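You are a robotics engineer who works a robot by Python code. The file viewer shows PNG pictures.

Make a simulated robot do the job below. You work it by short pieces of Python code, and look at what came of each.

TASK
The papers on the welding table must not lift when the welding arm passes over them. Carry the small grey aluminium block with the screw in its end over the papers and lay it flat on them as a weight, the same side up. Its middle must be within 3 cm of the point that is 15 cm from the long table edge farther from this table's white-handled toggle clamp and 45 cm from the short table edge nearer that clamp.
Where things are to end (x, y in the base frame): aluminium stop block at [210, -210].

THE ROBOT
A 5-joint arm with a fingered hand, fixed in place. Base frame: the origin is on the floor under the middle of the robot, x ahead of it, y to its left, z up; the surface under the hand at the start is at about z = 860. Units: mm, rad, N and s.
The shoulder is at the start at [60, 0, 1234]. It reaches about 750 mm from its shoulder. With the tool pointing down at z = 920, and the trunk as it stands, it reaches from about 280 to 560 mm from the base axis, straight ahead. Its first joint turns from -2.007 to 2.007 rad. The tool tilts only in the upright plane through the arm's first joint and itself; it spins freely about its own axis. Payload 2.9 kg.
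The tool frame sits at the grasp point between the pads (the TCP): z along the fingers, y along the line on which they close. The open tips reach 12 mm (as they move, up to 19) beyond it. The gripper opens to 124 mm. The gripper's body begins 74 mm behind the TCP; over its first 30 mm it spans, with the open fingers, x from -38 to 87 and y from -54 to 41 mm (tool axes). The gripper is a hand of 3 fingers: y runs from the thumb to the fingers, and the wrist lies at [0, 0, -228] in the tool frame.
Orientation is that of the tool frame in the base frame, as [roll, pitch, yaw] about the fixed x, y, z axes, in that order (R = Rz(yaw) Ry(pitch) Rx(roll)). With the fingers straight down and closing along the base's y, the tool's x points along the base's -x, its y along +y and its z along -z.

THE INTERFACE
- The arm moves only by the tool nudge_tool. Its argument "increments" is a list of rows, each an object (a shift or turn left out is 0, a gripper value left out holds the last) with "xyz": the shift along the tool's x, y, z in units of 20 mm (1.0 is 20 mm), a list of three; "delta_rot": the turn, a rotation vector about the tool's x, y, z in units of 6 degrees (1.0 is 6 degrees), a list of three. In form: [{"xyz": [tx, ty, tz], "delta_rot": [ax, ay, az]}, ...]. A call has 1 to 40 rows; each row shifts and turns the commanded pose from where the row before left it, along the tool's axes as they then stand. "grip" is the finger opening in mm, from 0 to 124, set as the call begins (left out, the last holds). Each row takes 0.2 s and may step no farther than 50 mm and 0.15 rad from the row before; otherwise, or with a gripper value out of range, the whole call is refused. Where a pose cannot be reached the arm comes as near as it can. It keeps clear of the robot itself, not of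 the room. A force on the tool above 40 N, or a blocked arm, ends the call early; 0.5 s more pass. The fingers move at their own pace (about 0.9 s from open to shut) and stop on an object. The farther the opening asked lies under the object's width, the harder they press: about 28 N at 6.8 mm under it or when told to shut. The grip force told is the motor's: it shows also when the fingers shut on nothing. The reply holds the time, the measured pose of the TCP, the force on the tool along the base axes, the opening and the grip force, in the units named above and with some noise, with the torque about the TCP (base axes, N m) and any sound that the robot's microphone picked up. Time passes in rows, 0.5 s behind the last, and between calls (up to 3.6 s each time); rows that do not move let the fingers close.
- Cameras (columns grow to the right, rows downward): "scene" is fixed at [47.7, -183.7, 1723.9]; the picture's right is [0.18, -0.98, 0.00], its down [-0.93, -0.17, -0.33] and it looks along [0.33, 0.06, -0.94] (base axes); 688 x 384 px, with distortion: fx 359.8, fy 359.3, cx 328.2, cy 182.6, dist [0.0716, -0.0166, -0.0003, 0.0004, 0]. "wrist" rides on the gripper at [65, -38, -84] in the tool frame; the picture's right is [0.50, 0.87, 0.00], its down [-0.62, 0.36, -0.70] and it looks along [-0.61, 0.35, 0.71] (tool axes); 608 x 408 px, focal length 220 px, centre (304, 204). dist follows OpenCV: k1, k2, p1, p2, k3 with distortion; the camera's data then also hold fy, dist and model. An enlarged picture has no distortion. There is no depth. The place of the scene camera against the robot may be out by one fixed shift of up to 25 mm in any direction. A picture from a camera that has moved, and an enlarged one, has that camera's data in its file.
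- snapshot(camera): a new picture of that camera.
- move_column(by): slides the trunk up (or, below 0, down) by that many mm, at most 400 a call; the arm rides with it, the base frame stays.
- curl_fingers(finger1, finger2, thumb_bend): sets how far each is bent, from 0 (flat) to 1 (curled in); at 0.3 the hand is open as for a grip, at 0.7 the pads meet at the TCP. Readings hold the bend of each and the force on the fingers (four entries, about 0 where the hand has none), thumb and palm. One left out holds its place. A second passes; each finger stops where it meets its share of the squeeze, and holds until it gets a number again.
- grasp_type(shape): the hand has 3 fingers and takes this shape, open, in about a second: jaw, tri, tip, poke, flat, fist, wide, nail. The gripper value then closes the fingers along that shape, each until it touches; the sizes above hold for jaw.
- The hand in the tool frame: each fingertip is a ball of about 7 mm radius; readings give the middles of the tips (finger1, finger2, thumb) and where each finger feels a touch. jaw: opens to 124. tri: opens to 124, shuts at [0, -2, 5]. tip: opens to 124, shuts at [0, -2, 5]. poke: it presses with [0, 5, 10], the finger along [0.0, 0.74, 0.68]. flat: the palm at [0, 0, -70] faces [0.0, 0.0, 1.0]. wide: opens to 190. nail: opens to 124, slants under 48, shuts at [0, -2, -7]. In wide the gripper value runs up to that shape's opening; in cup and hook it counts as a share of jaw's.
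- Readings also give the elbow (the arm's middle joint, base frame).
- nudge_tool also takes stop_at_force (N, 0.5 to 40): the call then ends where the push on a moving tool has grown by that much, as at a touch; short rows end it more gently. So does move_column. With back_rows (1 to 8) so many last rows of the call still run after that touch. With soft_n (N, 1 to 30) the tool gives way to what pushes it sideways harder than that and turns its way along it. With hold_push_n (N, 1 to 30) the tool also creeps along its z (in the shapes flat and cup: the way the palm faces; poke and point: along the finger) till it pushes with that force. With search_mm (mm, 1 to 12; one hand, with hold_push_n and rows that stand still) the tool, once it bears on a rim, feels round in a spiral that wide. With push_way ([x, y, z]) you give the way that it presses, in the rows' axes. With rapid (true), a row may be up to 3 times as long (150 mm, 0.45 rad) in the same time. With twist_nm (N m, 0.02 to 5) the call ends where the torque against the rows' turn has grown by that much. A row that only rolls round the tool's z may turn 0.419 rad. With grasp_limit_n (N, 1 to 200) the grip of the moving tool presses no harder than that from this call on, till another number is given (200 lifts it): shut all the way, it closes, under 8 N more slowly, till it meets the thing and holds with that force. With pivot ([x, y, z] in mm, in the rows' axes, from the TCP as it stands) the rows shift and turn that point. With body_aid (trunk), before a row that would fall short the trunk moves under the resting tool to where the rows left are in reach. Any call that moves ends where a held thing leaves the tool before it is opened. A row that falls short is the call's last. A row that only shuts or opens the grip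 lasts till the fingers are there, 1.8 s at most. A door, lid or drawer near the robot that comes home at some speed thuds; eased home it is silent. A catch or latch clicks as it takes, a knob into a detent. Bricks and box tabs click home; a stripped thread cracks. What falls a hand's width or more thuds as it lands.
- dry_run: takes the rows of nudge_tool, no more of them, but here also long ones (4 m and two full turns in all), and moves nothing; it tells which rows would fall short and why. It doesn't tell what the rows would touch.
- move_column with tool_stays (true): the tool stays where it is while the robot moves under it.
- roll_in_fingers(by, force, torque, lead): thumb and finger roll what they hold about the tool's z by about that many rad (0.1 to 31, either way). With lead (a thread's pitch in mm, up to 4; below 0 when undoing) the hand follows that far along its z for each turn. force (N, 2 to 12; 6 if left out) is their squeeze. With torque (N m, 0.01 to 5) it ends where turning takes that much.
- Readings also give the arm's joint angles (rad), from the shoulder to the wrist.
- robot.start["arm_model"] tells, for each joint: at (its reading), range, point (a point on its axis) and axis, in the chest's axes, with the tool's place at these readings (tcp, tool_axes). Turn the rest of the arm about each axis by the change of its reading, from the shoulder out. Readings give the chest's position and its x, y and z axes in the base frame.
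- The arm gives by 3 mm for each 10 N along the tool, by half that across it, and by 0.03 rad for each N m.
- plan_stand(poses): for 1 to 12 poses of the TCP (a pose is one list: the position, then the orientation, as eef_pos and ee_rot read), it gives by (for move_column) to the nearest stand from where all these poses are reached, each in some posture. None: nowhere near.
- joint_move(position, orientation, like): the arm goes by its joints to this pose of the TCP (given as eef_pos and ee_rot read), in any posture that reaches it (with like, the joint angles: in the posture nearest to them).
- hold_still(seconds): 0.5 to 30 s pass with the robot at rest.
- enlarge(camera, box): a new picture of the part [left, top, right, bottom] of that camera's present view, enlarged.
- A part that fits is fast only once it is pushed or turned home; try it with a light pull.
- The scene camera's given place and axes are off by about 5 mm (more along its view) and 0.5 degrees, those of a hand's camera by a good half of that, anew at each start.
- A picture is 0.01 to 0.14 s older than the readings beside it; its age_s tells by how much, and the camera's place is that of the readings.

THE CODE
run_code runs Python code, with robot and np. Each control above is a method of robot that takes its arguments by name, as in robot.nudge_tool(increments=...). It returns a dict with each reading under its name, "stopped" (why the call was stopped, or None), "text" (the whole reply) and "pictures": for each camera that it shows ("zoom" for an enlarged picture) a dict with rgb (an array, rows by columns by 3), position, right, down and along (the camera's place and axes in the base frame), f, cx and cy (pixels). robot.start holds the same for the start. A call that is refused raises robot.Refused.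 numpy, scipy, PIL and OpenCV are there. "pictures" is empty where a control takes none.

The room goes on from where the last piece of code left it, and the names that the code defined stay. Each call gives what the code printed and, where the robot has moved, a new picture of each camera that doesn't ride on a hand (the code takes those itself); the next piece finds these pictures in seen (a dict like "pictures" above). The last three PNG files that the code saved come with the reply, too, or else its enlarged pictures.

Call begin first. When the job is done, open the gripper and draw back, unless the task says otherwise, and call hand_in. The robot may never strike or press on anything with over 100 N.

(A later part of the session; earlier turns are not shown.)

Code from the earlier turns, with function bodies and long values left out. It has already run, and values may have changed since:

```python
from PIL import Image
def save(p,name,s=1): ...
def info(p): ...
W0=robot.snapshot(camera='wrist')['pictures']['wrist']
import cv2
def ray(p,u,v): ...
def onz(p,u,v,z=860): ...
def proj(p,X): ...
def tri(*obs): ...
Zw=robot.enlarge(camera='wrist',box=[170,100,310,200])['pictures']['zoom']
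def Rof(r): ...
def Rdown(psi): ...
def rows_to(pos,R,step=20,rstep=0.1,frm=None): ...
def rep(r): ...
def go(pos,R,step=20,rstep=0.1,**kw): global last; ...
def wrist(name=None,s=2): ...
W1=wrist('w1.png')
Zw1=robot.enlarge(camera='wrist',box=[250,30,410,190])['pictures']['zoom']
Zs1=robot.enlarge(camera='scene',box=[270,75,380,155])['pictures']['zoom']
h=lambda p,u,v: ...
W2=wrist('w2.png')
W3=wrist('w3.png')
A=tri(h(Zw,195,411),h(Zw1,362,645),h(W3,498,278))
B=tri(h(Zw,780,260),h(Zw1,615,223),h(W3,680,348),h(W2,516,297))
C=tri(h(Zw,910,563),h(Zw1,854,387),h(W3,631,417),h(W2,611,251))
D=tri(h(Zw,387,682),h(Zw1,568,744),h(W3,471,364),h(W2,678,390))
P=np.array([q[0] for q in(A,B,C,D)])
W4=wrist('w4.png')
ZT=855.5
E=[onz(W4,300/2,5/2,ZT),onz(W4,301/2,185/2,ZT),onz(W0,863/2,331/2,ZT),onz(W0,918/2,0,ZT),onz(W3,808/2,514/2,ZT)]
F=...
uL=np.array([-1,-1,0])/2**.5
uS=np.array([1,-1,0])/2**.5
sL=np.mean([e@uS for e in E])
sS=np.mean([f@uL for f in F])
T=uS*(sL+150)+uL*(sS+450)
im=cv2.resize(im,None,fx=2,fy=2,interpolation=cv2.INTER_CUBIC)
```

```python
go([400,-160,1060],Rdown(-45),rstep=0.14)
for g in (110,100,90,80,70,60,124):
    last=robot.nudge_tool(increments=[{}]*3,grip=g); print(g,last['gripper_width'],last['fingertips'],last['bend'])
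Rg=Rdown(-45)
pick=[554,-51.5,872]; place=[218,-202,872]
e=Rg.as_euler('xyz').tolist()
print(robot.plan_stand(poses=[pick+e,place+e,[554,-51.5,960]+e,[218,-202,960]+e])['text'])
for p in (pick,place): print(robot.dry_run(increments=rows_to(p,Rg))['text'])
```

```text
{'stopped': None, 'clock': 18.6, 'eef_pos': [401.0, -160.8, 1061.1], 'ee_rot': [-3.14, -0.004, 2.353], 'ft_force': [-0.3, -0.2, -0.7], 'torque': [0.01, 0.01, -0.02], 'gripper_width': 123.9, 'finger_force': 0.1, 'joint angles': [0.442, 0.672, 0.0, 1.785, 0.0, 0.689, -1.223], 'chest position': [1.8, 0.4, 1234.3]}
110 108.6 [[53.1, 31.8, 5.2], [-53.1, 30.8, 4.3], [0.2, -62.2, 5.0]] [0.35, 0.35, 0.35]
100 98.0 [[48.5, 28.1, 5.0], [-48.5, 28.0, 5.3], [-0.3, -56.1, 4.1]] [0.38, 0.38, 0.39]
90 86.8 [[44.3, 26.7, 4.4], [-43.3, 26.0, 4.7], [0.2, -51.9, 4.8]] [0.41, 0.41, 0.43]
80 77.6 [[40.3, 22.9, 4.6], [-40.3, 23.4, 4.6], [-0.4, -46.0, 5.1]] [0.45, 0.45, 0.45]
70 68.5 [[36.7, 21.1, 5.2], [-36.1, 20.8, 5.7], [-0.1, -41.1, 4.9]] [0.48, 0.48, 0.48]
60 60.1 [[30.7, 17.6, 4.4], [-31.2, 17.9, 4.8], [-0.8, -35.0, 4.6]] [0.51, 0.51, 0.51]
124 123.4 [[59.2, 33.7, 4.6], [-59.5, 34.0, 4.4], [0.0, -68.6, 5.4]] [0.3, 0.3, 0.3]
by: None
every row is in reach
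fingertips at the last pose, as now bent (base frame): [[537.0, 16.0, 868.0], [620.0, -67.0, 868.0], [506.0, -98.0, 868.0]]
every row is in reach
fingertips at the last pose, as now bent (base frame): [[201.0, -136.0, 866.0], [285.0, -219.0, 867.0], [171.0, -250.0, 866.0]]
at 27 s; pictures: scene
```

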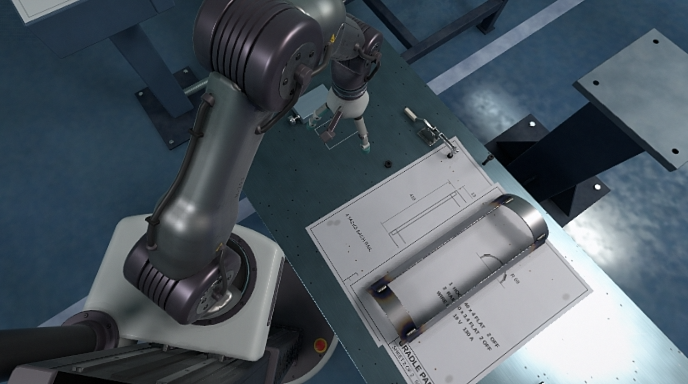

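```python
go([470,-110,1020],Rdown(-135),rstep=0.14)
Rg=Rdown(135)
Bc=np.array([545.8,-59.7,0])
G=Bc+12*uL
go([G[0],G[1],980],Rg,rstep=0.14)
go([G[0],G[1],925],Rg,step=12)
W5=wrist('w5.png'); info(W5)
im=cv2.resize(W5['rgb'],None,fx=2,fy=2,interpolation=cv2.INTER_CUBIC)
cv2.polylines(im,[np.array([proj(W5,p)*2 for p in P]).astype(np.int32)],True,(255,0,0),1)
Image.fromarray(im).save('w5.png')
```

```text
{'stopped': None, 'clock': 30.3, 'eef_pos': [470.4, -109.1, 1020.4], 'ee_rot': [3.14, 0.001, 0.791], 'ft_force': [-0.2, 0.4, 0.1], 'torque': [-0.01, 0.03, 0.01], 'gripper_width': 123.4, 'finger_force': 0.1, 'joint angles': [0.26, 0.881, 0.0, 1.531, 0.0, 0.728, 0.522], 'chest position': [2.3, 0.6, 1234.3]}
{'stopped': None, 'clock': 33.2, 'eef_pos': [537.1, -68.2, 979.9], 'ee_rot': [3.141, -0.001, -0.79], 'ft_force': [1.0, 0.5, 0.6], 'torque': [0.02, 0.01, -0.03], 'gripper_width': 123.4, 'finger_force': 0.1, 'joint angles': [0.145, 1.15, 0.0, 1.089, 0.0, 0.899, 2.218], 'chest position': [2.0, 1.5, 1234.0]}
{'stopped': None, 'clock': 34.5, 'eef_pos': [537.7, -68.8, 924.4], 'ee_rot': [-3.141, -0.002, -0.788], 'ft_force': [0.5, -0.8, 0.1], 'torque': [0.02, 0.0, 0.03], 'gripper_width': 123.4, 'finger_force': 0.1, 'joint angles': [0.143, 1.293, 0.0, 1.023, 0.0, 0.822, 2.217], 'chest position': [2.0, 1.4, 1234.0]}
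{'position': [608.3, -88.1, 1008.5], 'right': [-0.262, -0.965, -0.0004], 'down': [-0.6913, 0.1874, 0.6978], 'along': [-0.6733, 0.1832, -0.7162], 'f': 220.5, 'cx': 304.0, 'cy': 204.0, 'age_s': 0.03}
at 35 s; pictures: scene, w5.png
```

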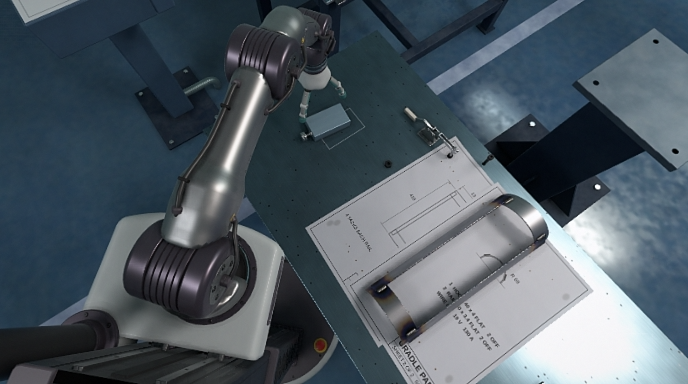

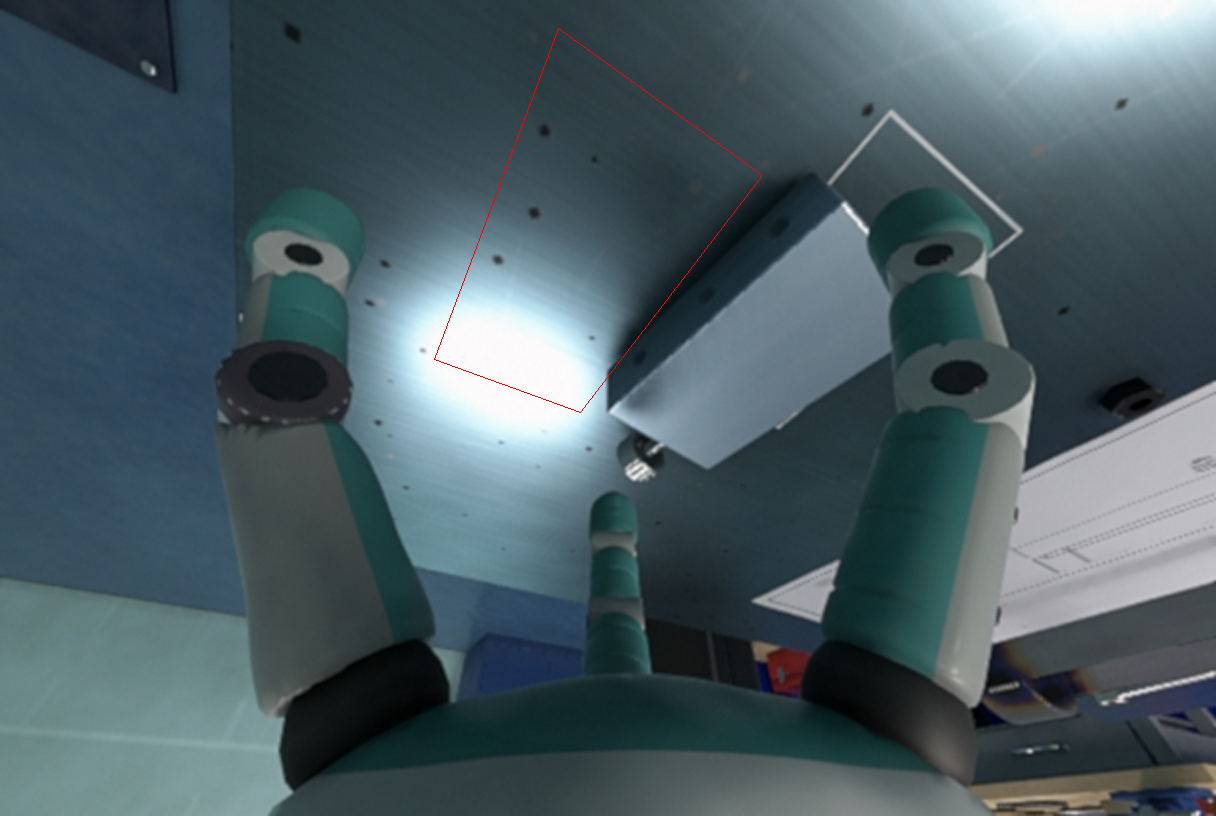

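```python
print(last['text'])
Za=robot.enlarge(camera='scene',box=[270,75,380,155])['pictures']['zoom']
last=robot.hold_still(seconds=3); print(last['text'])
Zb=robot.enlarge(camera='scene',box=[270,75,380,155])['pictures']['zoom']; save(Zb,'zb.png',2)
W6=wrist('w6.png')
d=np.abs(cv2.GaussianBlur(Za['rgb'],(5,5),0).astype(int)-cv2.GaussianBlur(Zb['rgb'],(5,5),0).astype(int)).max(2); print(d.max(),(d>25).sum())
```

```text
clock: 34.5
eef_pos: [537.7, -68.8, 924.4]
ee_rot: [-3.141, -0.002, -0.788]
ft_force: [0.5, -0.8, 0.1]
torque: [0.02, 0.0, 0.03]
gripper_width: 123.4
finger_force: 0.1
shape: jaw
bend: [0.3, 0.3, 0.3]
finger forces: [0.1, 0.0, 0.0, 0.0, 0.0, 0.0]
fingertips: [[59.2, 33.7, 4.6], [-59.5, 34.0, 4.4], [0.0, -68.6, 5.4]]
joint angles: [0.143, 1.293, 0.0, 1.023, 0.0, 0.822, 2.217]
elbow: [349.2, -40.9, 1283.9]
joints allow a turn about the tool's z of: [0.698, -5.061]
trunk travel left (down, up): [-775.0, 215.0]
chest position: [2.0, 1.4, 1234.0]
chest axes: [[1.0, 0.0, -0.0014], [0.0, 1.0, -0.0008], [0.0014, 0.0008, 1.0]]
clock: 37.6
eef_pos: [537.7, -68.8, 924.8]
ee_rot: [-3.14, -0.004, -0.788]
ft_force: [-0.3, -0.1, -1.2]
mean force: [0.13, -0.2, -0.11]
torque: [0.01, 0.01, -0.04]
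gripper_width: 123.4
finger_force: 0.1
shape: jaw
bend: [0.3, 0.3, 0.3]
finger forces: [0.1, 0.0, 0.0, 0.0, 0.0, 0.0]
fingertips: [[59.2, 33.7, 4.6], [-59.5, 34.0, 4.4], [0.0, -68.6, 5.4]]
joint angles: [0.143, 1.292, 0.0, 1.025, 0.0, 0.82, 2.217]
elbow: [349.6, -40.9, 1284.8]
trunk travel left (down, up): [-775.0, 215.0]
chest position: [1.9, 1.5, 1234.0]
chest axes: [[1.0, 0.0, -0.0013], [0.0, 1.0, -0.0008], [0.0013, 0.0008, 1.0]]
164 6642
at 38 s; pictures: scene, zb.png, w6.png
```

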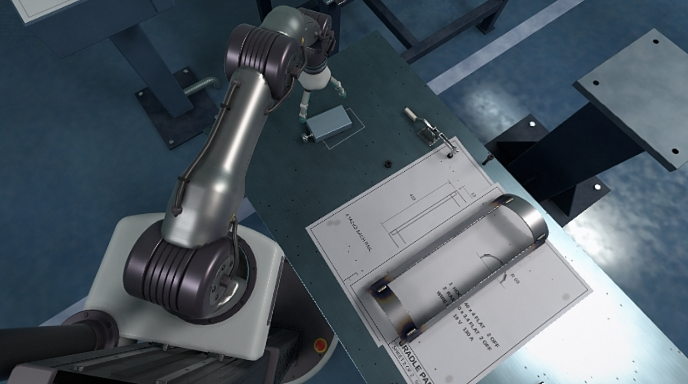

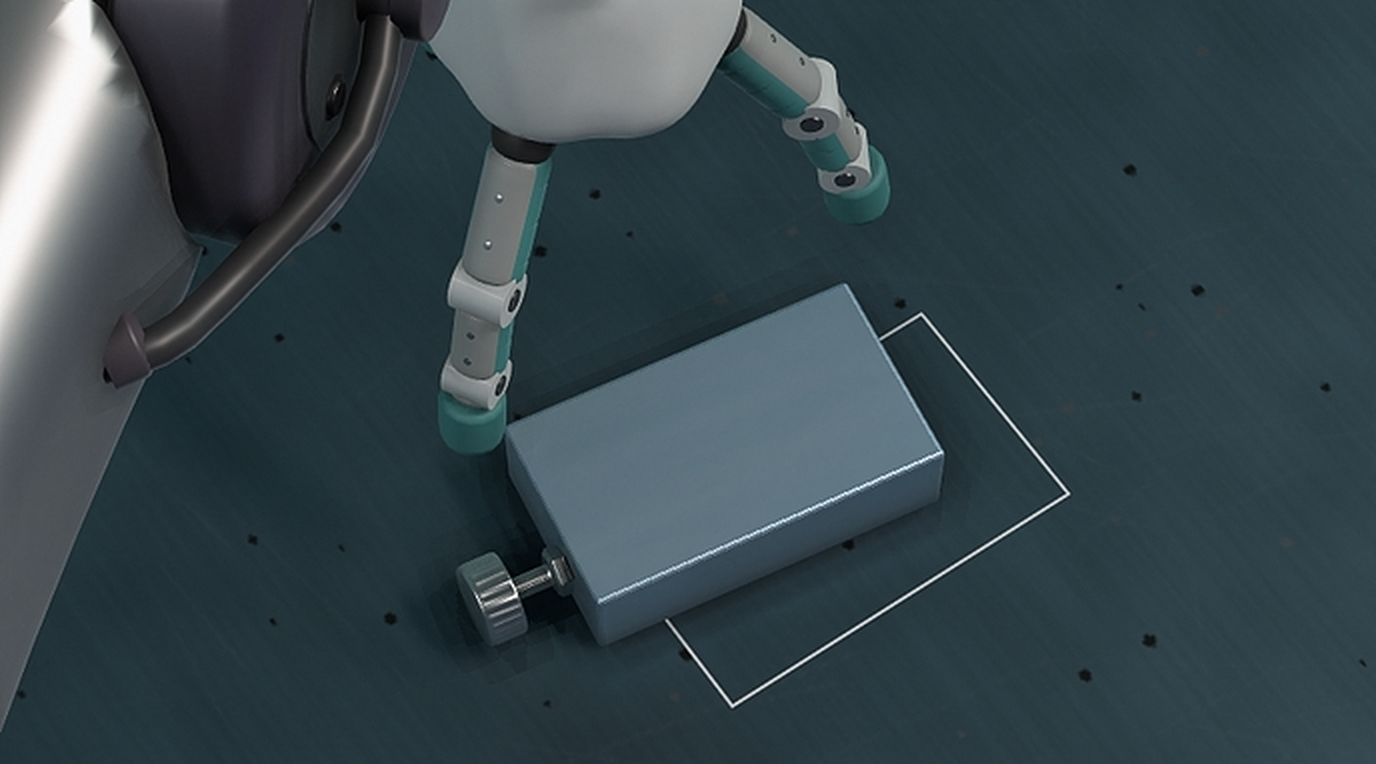

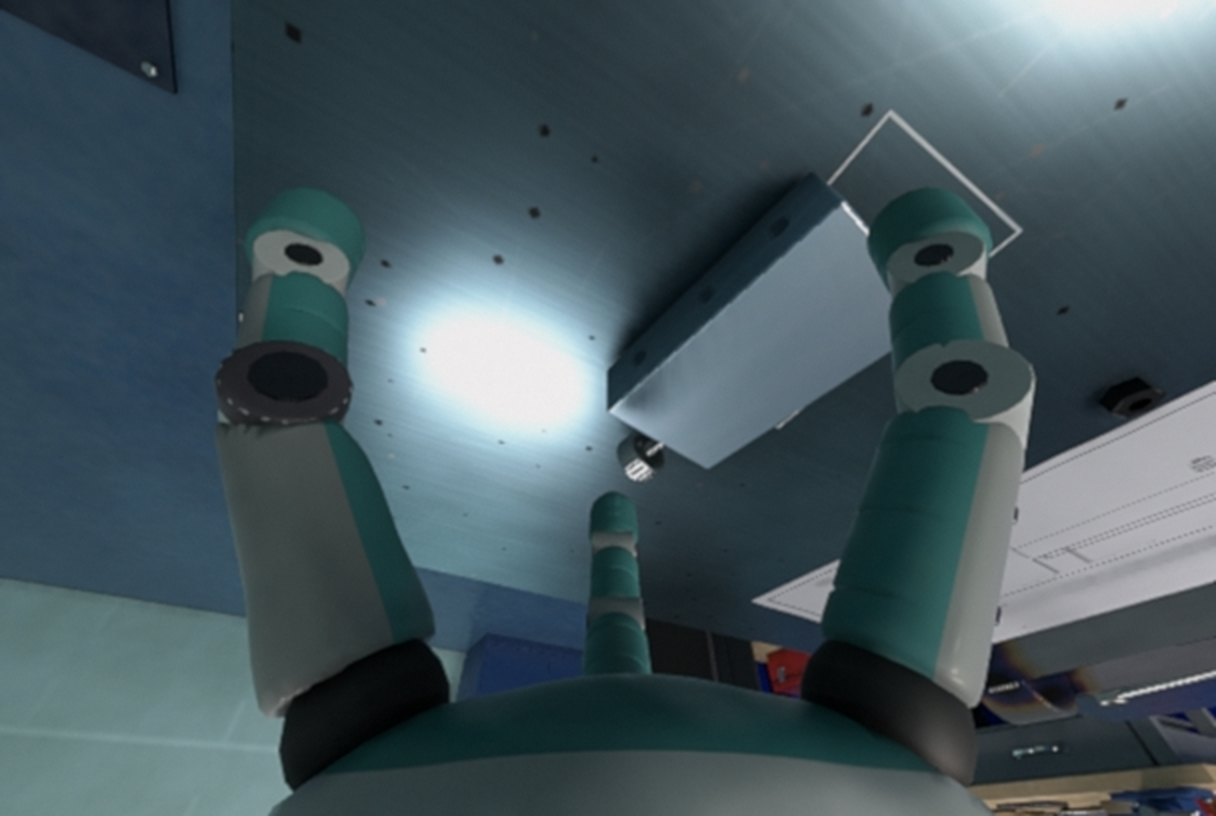

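```python
ZB=881.6
old=[onz(Zs1,u/2,v/2,ZB) for u,v in[(787,231),(477,417),(358,264)]]
off=np.mean([o-p for o,p in zip(old,P[:3])],0); print('scene offset',[o-p for o,p in zip(old,P[:3])])
Pn=np.array([onz(Zb,u/2,v/2,ZB)-off for u,v in[(943,452),(599,602),(506,427),(846,283)]]); print(Pn,Pn.mean(0))
Pw=np.array([onz(W6,u/2,v/2,ZB) for u,v in[(709,469),(610,411),(843,203)]]); print(Pw,(Pw[0]+Pw[2])/2)
ax=(Pn[0]-Pn[1]+Pn[3]-Pn[2]); a1=np.degrees(np.arctan2(ax[1],ax[0])); ax=Pw[2]-Pw[1]; a2=np.degrees(np.arctan2(ax[1],ax[0])); print(a1,a2)
Bc=(Pn.mean(0)+(Pw[0]+Pw[2])/2)/2; ang=(a1+a2)/2
Rg=Rdown(180+ang); print(Rg.apply([1,0,0]),Rg.apply([0,1,0]))
G=Bc+12*Rg.apply([0,1,0])
go([G[0],G[1],925],Rg,step=12)
W7=wrist(); 
im=cv2.resize(W7['rgb'],None,fx=2,fy=2,interpolation=cv2.INTER_CUBIC)
def blockpts(c,R,z=ZB): return np.array([[c[0],c[1],z]+R.apply([a*52,b*29.6,0])*[1,1,0] for a,b in[(1,1),(-1,1),(-1,-1),(1,-1)]])
cv2.polylines(im,[np.array([proj(W7,p)*2 for p in blockpts(Bc,Rg)]).astype(np.int32)],True,(255,0,0),1)
Image.fromarray(im).save('w7.png')
```

```text
scene offset [array([18.62, 12.23,  0.1 ]), array([17.79, 12.08,  0.8 ]), array([18.15, 12.7 , -0.5 ])]
[[ 500.57 -172.18  881.47]
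 [ 438.61  -88.03  881.47]
 [ 486.49  -52.55  881.47]
 [ 548.35 -136.98  881.47]] [ 493.51 -112.43  881.47]
[[ 438.33  -90.56  881.6 ]
 [ 486.97  -55.93  881.6 ]
 [ 548.29 -139.21  881.6 ]] [ 493.31 -114.89  881.6 ]
-53.7006679281844 -53.636787259181304
[ 0.59 -0.81  0.  ] [-0.81 -0.59  0.  ]
{'stopped': None, 'clock': 39.5, 'eef_pos': [484.0, -121.1, 927.0], 'ee_rot': [-3.14, 0.0, -0.93], 'ft_force': [-0.4, -0.4, 0.0], 'torque': [0.0, -0.02, 0.02], 'gripper_width': 123.4, 'finger_force': 0.0, 'joint angles': [0.278, 1.159, 0.0, 1.372, 0.0, 0.611, 2.225], 'chest position': [1.7, 1.1, 1234.0]}
at 40 s; pictures: scene, w7.png
```

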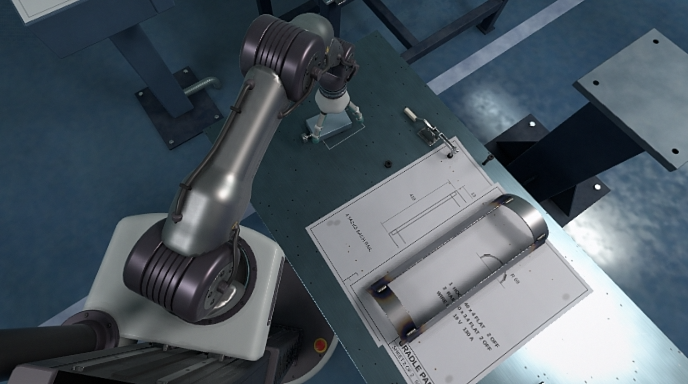

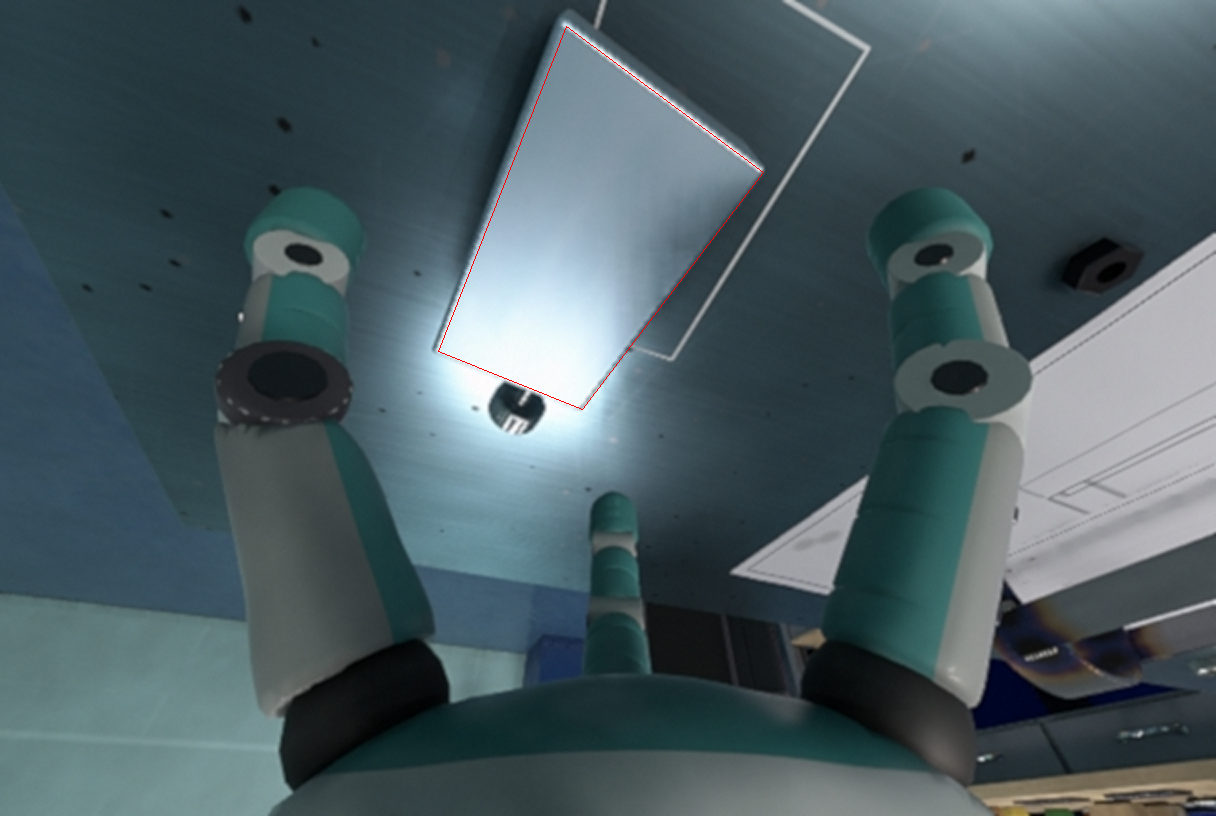

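```python
go([G[0],G[1],895],Rg,step=8,stop_at_force=4)
go([G[0],G[1],866],Rg,step=2.5,stop_at_force=3)
print(last['text'])
W8=wrist()
im=cv2.resize(W8['rgb'],None,fx=2,fy=2,interpolation=cv2.INTER_CUBIC)
cv2.polylines(im,[np.array([proj(W8,p)*2 for p in blockpts(Bc,Rg)]).astype(np.int32)],True,(255,0,0),1)
Image.fromarray(im).save('w8.png')
save(robot.enlarge(camera='scene',box=[280,85,390,165])['pictures']['zoom'],'z8.png',2)
```

```text
{'stopped': None, 'clock': 41.2, 'eef_pos': [483.9, -120.0, 891.8], 'ee_rot': [3.141, 0.0, -0.94], 'ft_force': [0.3, -0.1, 0.0], 'torque': [-0.02, -0.04, -0.01], 'gripper_width': 123.4, 'finger_force': 0.0, 'joint angles': [0.279, 1.253, 0.0, 1.323, 0.0, 0.565, 2.232], 'chest position': [1.7, 1.1, 1234.0]}
{'stopped': "stopped in row 11: the force on the tool changed by as much as was asked; the commanded pose now lies on the row's line, as far along as the tool got", 'clock': 44.2, 'eef_pos': [483.4, -119.5, 871.2], 'ee_rot': [3.141, 0.0, -0.94], 'ft_force': [-0.1, -0.2, 0.2], 'torque': [0.0, -0.02, -0.01], 'gripper_width': 123.3, 'finger_force': 0.0, 'joint angles': [0.279, 1.319, 0.0, 1.272, 0.0, 0.55, 2.232], 'chest position': [1.6, 1.1, 1234.0]}
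clock: 44.2
eef_pos: [483.4, -119.5, 871.2]
ee_rot: [3.141, 0.0, -0.94]
ft_force: [-0.1, -0.2, 0.2]
torque: [0.0, -0.02, -0.01]
gripper_width: 123.3
finger_force: 0.0
shape: jaw
bend: [0.3, 0.3, 0.3]
finger forces: [0.2, 0.3, 0.0, 0.0, 0.4, 0.0]
fingertips: [[60.8, 35.2, 5.8], [-60.6, 34.1, 5.4], [0.0, -68.6, 5.4]]
touch: [-, -, [0.0, -69.2, 10.7]]
joint angles: [0.279, 1.319, 0.0, 1.272, 0.0, 0.55, 2.232]
elbow: [342.1, -82.9, 1273.4]
joints allow a turn about the tool's z of: [0.698, -5.236]
trunk travel left (down, up): [-775.0, 215.0]
chest position: [1.6, 1.1, 1234.0]
chest axes: [[1.0, 0.0, -0.001], [0.0, 1.0, -0.0005], [0.001, 0.0005, 1.0]]
stopped in row 11: the force on the tool changed by as much as was asked; the commanded pose now lies on the row's line, as far along as the tool got
at 44 s; pictures: scene, w8.png, z8.png
```

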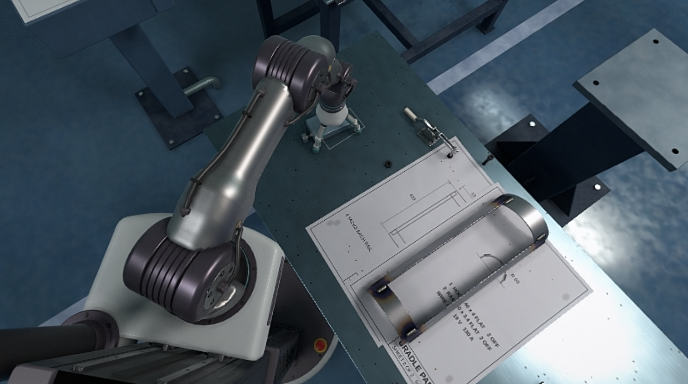

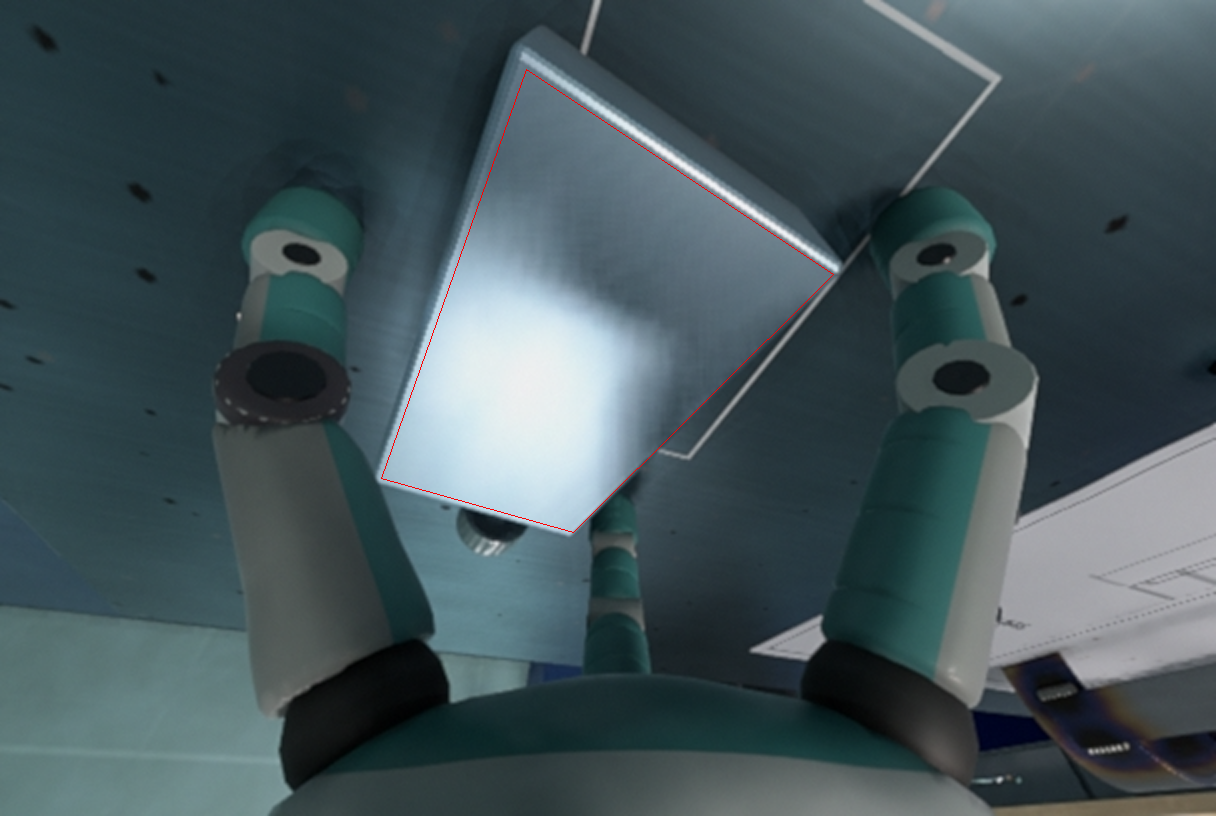

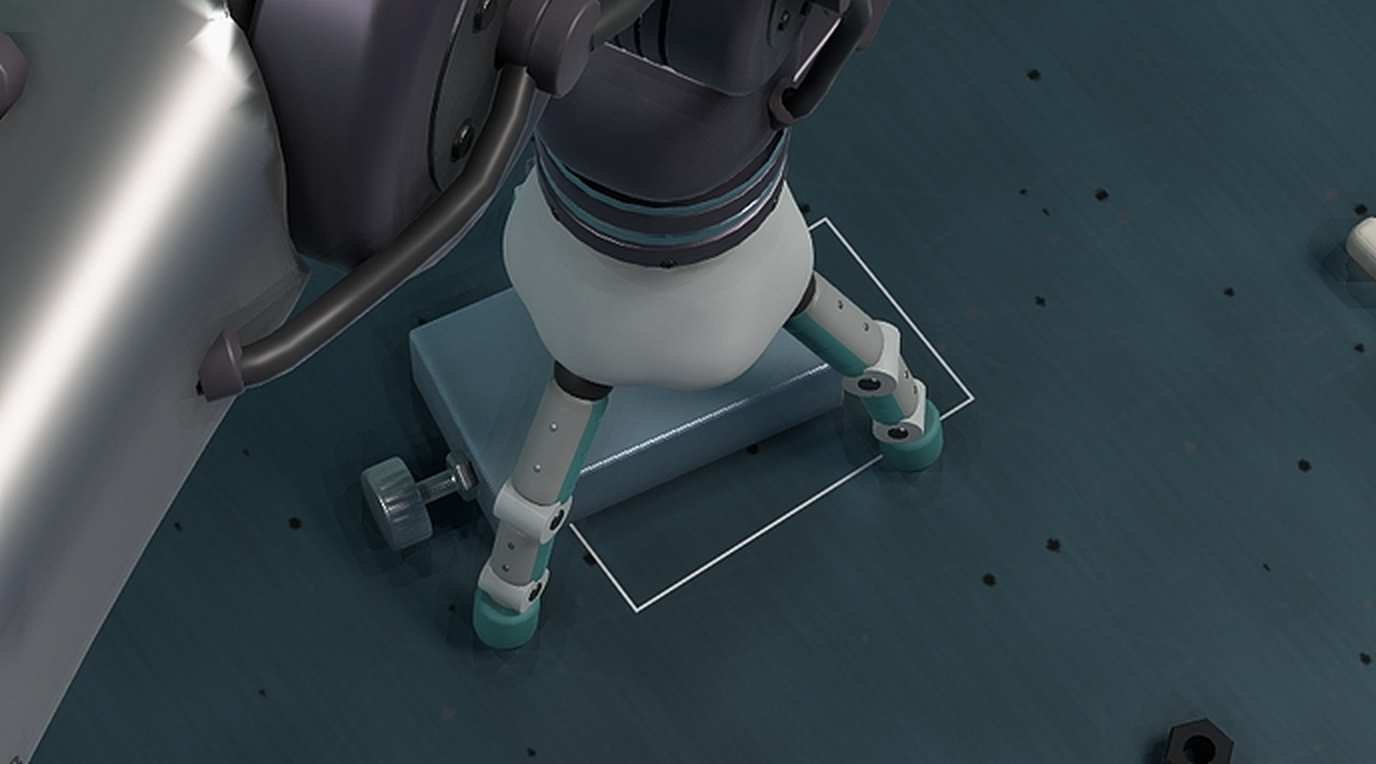

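```python
go([G[0]+0.5,G[1]+0.5,875.2],Rg,step=3)
last=robot.nudge_tool(increments=[{}]*3,grip=100); rep(last)
last=robot.nudge_tool(increments=[{}]*6,grip=60,grasp_limit_n=25); print(last['text'])
grasp=last
W9=wrist('w9.png')
save(robot.enlarge(camera='scene',box=[280,85,390,165])['pictures']['zoom'],'z9.png',2)
```

```text
{'stopped': None, 'clock': 44.8, 'eef_pos': [484.3, -121.9, 874.4], 'ee_rot': [3.14, -0.001, -0.931], 'ft_force': [-0.7, -0.1, -0.8], 'torque': [0.02, 0.02, 0.0], 'gripper_width': 123.3, 'finger_force': 0.1, 'joint angles': [0.279, 1.312, 0.0, 1.271, 0.0, 0.56, 2.222], 'chest position': [1.7, 1.1, 1234.0]}
{'stopped': None, 'clock': 46.5, 'eef_pos': [484.6, -121.8, 874.4], 'ee_rot': [3.14, 0.002, -0.932], 'ft_force': [-0.2, 0.2, -0.7], 'torque': [-0.01, 0.02, 0.0], 'gripper_width': 98.1, 'finger_force': 0.0, 'joint angles': [0.281, 1.312, 0.0, 1.269, 0.0, 0.562, 2.222], 'chest position': [1.7, 1.1, 1234.0]}
clock: 48.9
eef_pos: [484.4, -121.9, 874.4]
ee_rot: [3.14, 0.002, -0.931]
ft_force: [0.0, -1.3, 0.0]
mean force: [-0.49, -0.51, -0.28]
torque: [-0.13, 0.1, 0.03]
gripper_width: 64.7
finger_force: 20.3
shape: jaw
bend: [0.56, 0.56, 0.44]
finger forces: [15.3, 16.4, 0.0, 0.1, 31.3, 0.1]
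fingertips: [[25.6, 14.3, 4.4], [-24.7, 14.7, 3.6], [-0.1, -52.1, 4.0]]
touch: [[24.9, 11.7, 4.7], [-25.7, 11.0, 4.8], [-1.1, -49.3, 1.4]]
joint angles: [0.281, 1.312, 0.0, 1.267, 0.0, 0.565, 2.22]
elbow: [340.1, -80.0, 1277.0]
joints allow a turn about the tool's z of: [0.698, -5.236]
trunk travel left (down, up): [-775.0, 215.0]
chest position: [1.6, 1.0, 1234.0]
chest axes: [[1.0, 0.0, -0.0011], [0.0, 1.0, -0.0004], [0.0011, 0.0004, 1.0]]
at 49 s; pictures: scene, w9.png, z9.png
```

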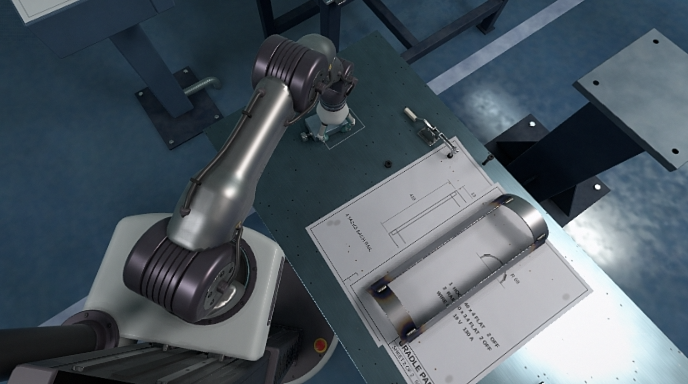

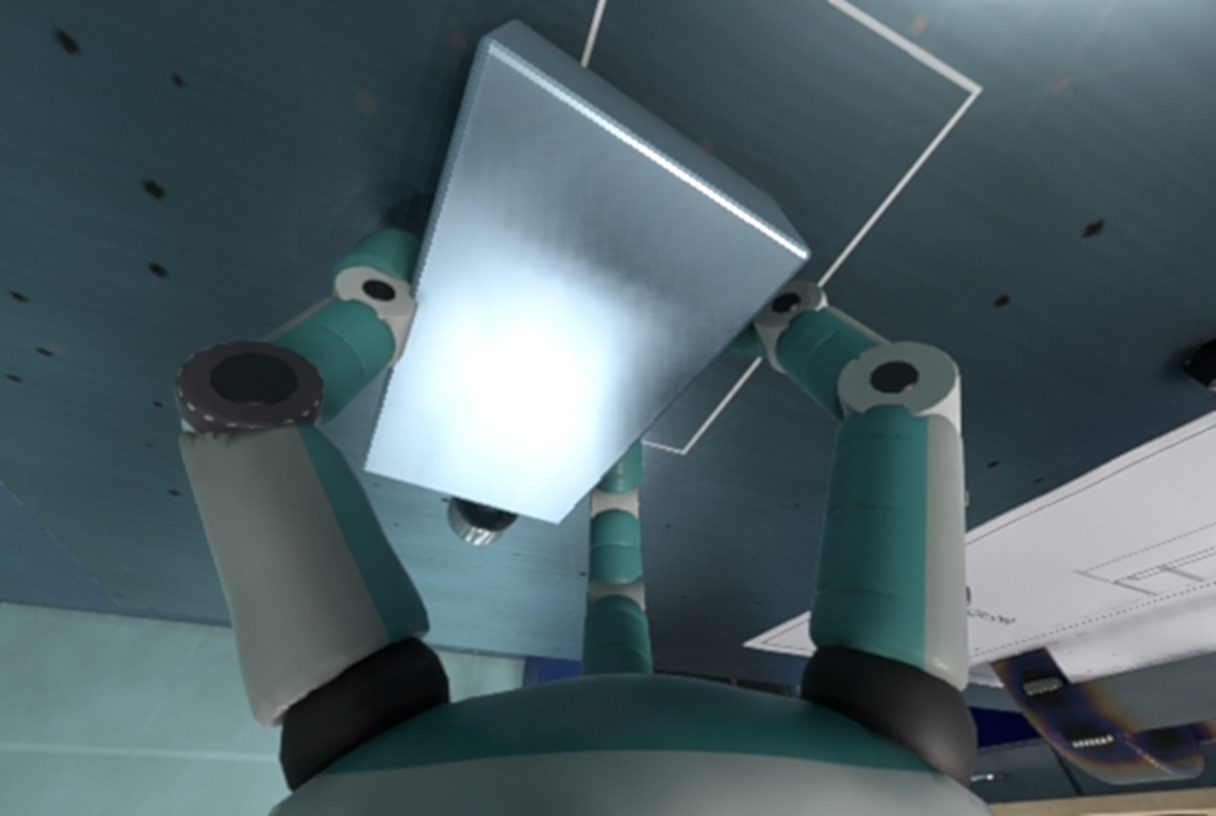

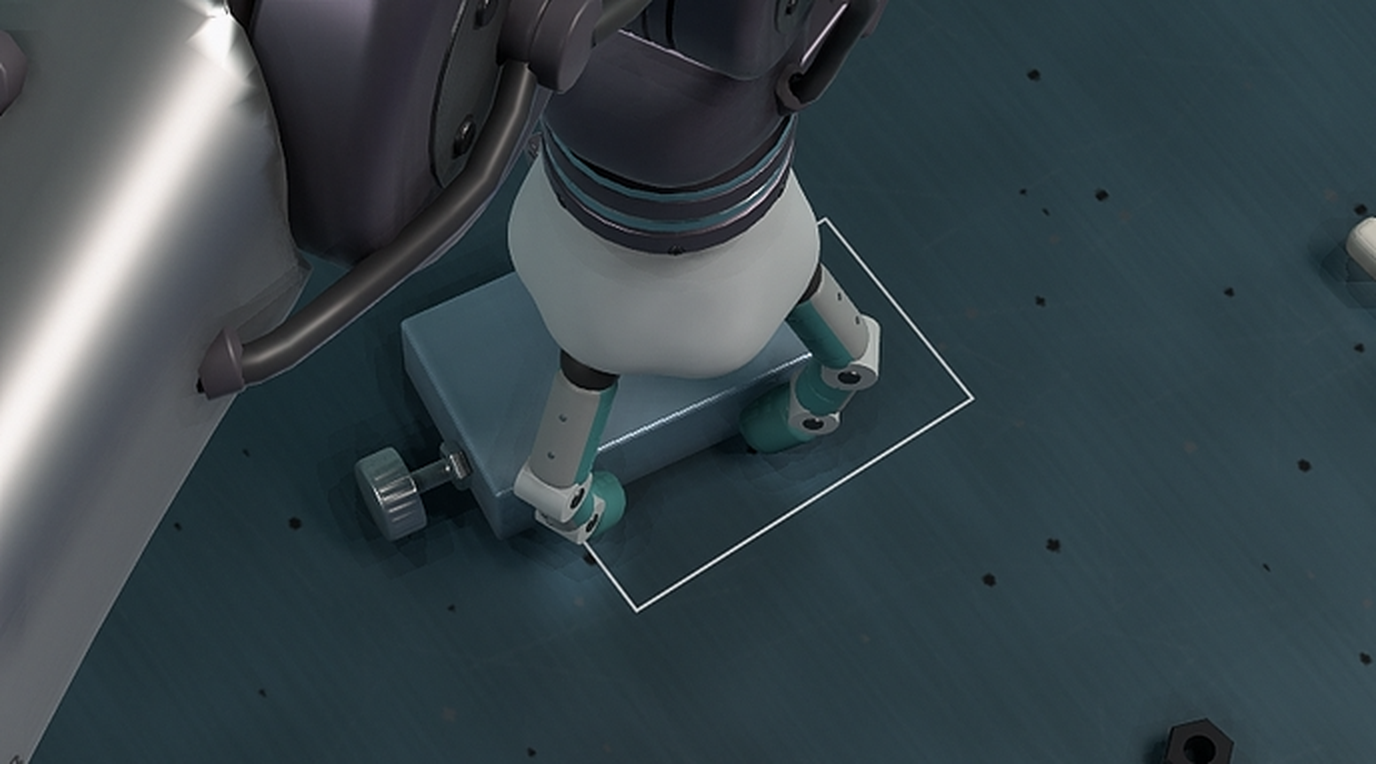

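```python
p=np.array(last['eef_pos'])
go([p[0],p[1],900],Rg,step=4)
last=robot.hold_still(seconds=1.0); print(last['text'])
W10=wrist('w10.png')
save(robot.enlarge(camera='scene',box=[280,85,390,165])['pictures']['zoom'],'z10.png',2)
```

```text
{'stopped': None, 'clock': 50.9, 'eef_pos': [482.5, -121.3, 899.6], 'ee_rot': [3.141, -0.003, -0.941], 'ft_force': [-0.2, 0.0, -5.1], 'torque': [-0.08, 0.05, -0.02], 'gripper_width': 65.2, 'finger_force': 21.6, 'joint angles': [0.281, 1.23, 0.0, 1.342, 0.0, 0.565, 2.231], 'chest position': [2.3, 1.0, 1234.0]}
clock: 51.9
eef_pos: [482.6, -121.3, 899.8]
ee_rot: [3.141, -0.003, -0.941]
ft_force: [-0.5, 0.2, -4.7]
mean force: [-0.31, -0.02, -4.39]
torque: [-0.06, 0.04, 0.02]
gripper_width: 65.2
finger_force: 21.3
shape: jaw
bend: [0.56, 0.56, 0.44]
finger forces: [14.8, 16.1, 0.1, 0.0, 31.5, 0.0]
fingertips: [[25.4, 13.8, 3.4], [-25.9, 14.6, 3.9], [-0.1, -51.9, 3.9]]
touch: [[25.3, 10.7, 4.1], [-26.5, 10.9, 4.5], [-0.8, -49.0, 1.3]]
joint angles: [0.281, 1.23, 0.0, 1.342, 0.0, 0.565, 2.231]
elbow: [336.0, -80.9, 1299.3]
trunk travel left (down, up): [-775.0, 215.0]
chest position: [2.3, 1.0, 1234.0]
chest axes: [[1.0, 0.0, -0.0016], [0.0, 1.0, -0.0004], [0.0016, 0.0004, 1.0]]
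at 52 s; pictures: scene, w10.png, z10.png
```

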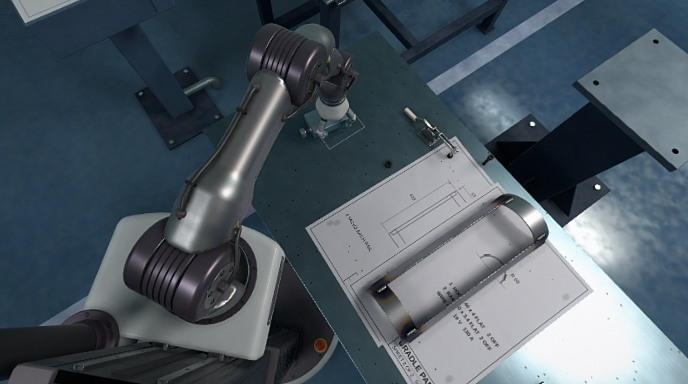

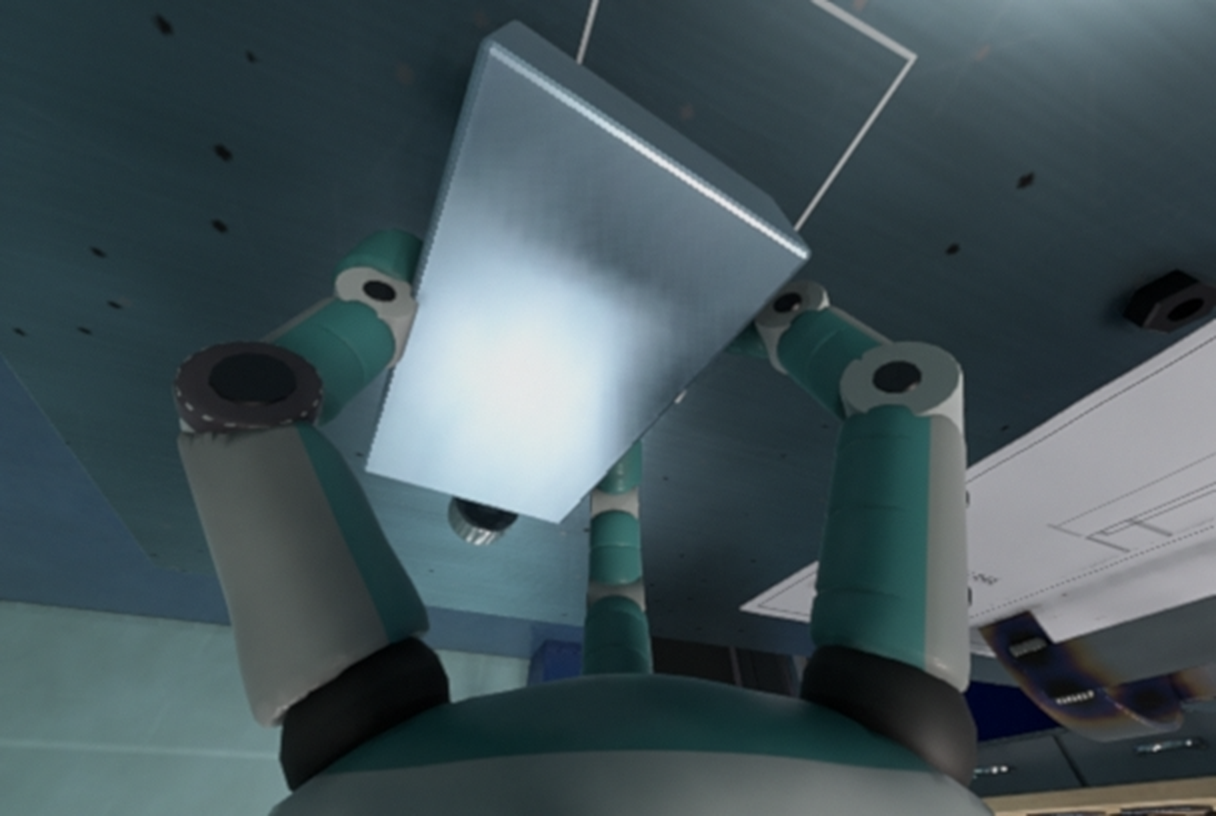

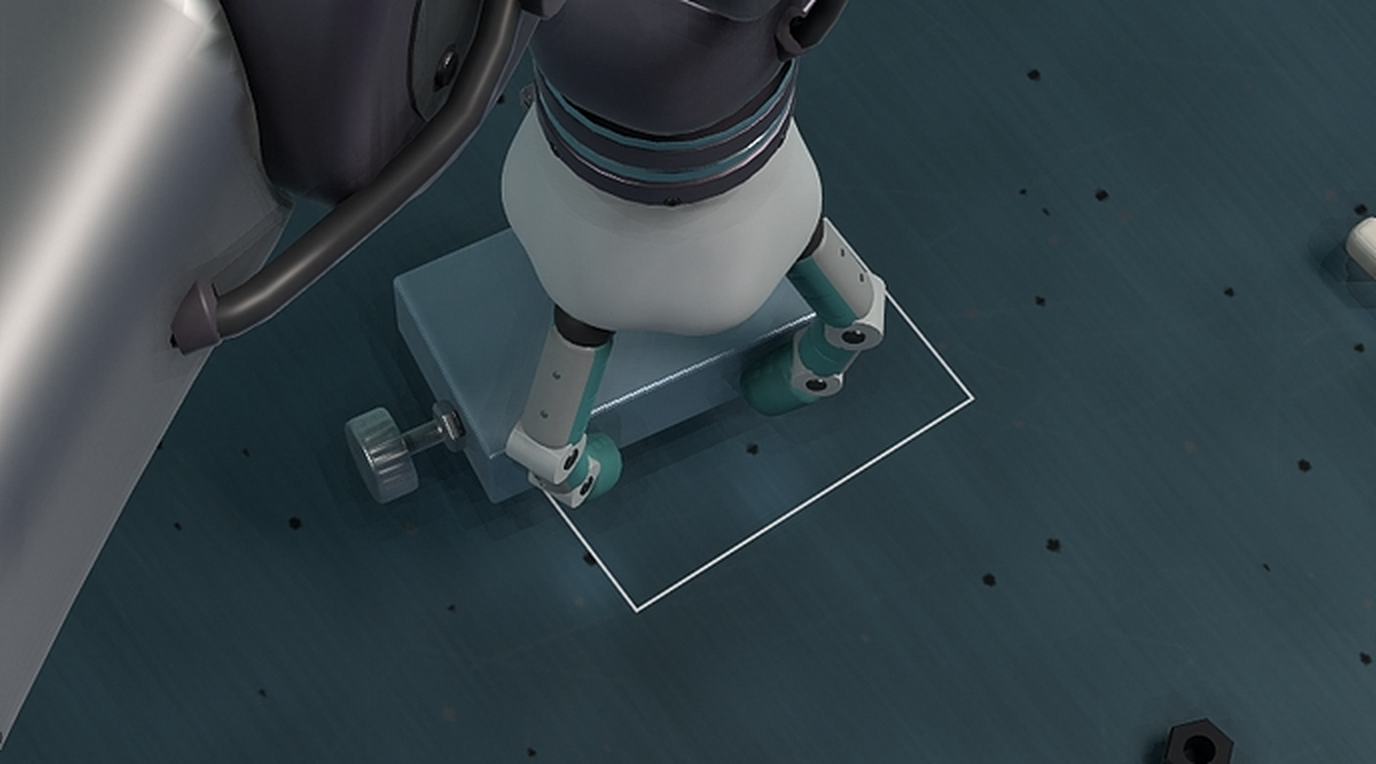

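```python
zt=last['eef_pos'][2]+(883-874.4)
Q=np.array([onz(W10,u/2,v/2,zt) for u,v in[(490,44),(808,256),(559,523),(367,471)]])
Qt=Rof(last).inv().apply(Q-np.array(last['eef_pos'])); print(Qt,Qt.mean(0))
bt=np.array([Qt.mean(0)[0],-18.5,0])
Rp=Rdown(135)
Tg=np.array([210.4,-210.3,0])-Rp.apply(bt); print(Tg)
go([483,-121,960],Rg,step=10)
print(robot.dry_run(increments=rows_to([Tg[0],Tg[1],960],Rp,step=14))['text'])
go([Tg[0],Tg[1],960],Rp,step=14)
last=robot.hold_still(seconds=1.0); print(last['text'])
W11=wrist()
def overlay(p,name):
    im=cv2.resize(p['rgb'],None,fx=2,fy=2,interpolation=cv2.INTER_CUBIC)
    cv2.polylines(im,[np.array([proj(p,q)*2 for q in blockpts([210,-210],Rp,859)]).astype(np.int32)],True,(255,0,0),1)
    Image.fromarray(im).save(name)
overlay(W11,'w11.png')
```

```text
[[ 51.64 -47.42  -8.47]
 [ 51.89  11.64  -8.44]
 [-51.29  11.85  -8.75]
 [-53.27 -46.    -8.79]] [ -0.26 -17.48  -8.61]
[ 197.5  -223.56    0.  ]
{'stopped': None, 'clock': 53.9, 'eef_pos': [482.8, -119.2, 959.0], 'ee_rot': [3.141, -0.003, -0.941], 'ft_force': [-0.8, -0.1, -4.3], 'torque': [-0.09, 0.05, -0.03], 'gripper_width': 65.2, 'finger_force': 21.5, 'joint angles': [0.279, 1.066, 0.0, 1.414, 0.0, 0.656, 2.231], 'chest position': [2.2, 1.0, 1234.0]}
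every row is in reach
fingertips at the last pose, as now bent (base frame): [[207.0, -255.0, 956.0], [170.0, -220.0, 956.0], [235.0, -190.0, 956.0]]
{'stopped': None, 'clock': 58.8, 'eef_pos': [199.2, -227.3, 960.0], 'ee_rot': [-3.14, 0.004, -0.781], 'ft_force': [0.0, -0.1, -4.3], 'torque': [-0.1, 0.05, 0.0], 'gripper_width': 65.1, 'finger_force': 20.8, 'joint angles': [1.021, 0.805, 0.0, 2.339, 0.0, 0.002, 1.328], 'chest position': [-0.7, -0.3, 1233.5]}
clock: 59.8
eef_pos: [199.0, -227.8, 960.5]
ee_rot: [-3.14, 0.004, -0.782]
ft_force: [0.4, -0.3, -4.4]
mean force: [-0.37, 0.17, -4.66]
torque: [-0.11, 0.04, 0.01]
gripper_width: 65.1
finger_force: 21.0
shape: jaw
bend: [0.56, 0.56, 0.44]
finger forces: [13.6, 16.8, 0.1, 0.0, 31.4, 0.0]
fingertips: [[25.4, 13.8, 3.4], [-25.9, 14.6, 3.9], [-0.1, -51.9, 3.9]]
touch: [[24.3, 10.7, 3.8], [-26.8, 11.0, 4.7], [-0.1, -49.5, 1.3]]
joint angles: [1.023, 0.803, 0.0, 2.337, 0.0, 0.005, 1.326]
elbow: [182.3, -199.7, 1414.1]
trunk travel left (down, up): [-775.0, 215.0]
chest position: [-0.6, -0.2, 1233.5]
chest axes: [[1.0, 0.0, -0.0001], [0.0, 1.0, 0.0004], [0.0001, -0.0004, 1.0]]
at 60 s; pictures: scene, w11.png
```

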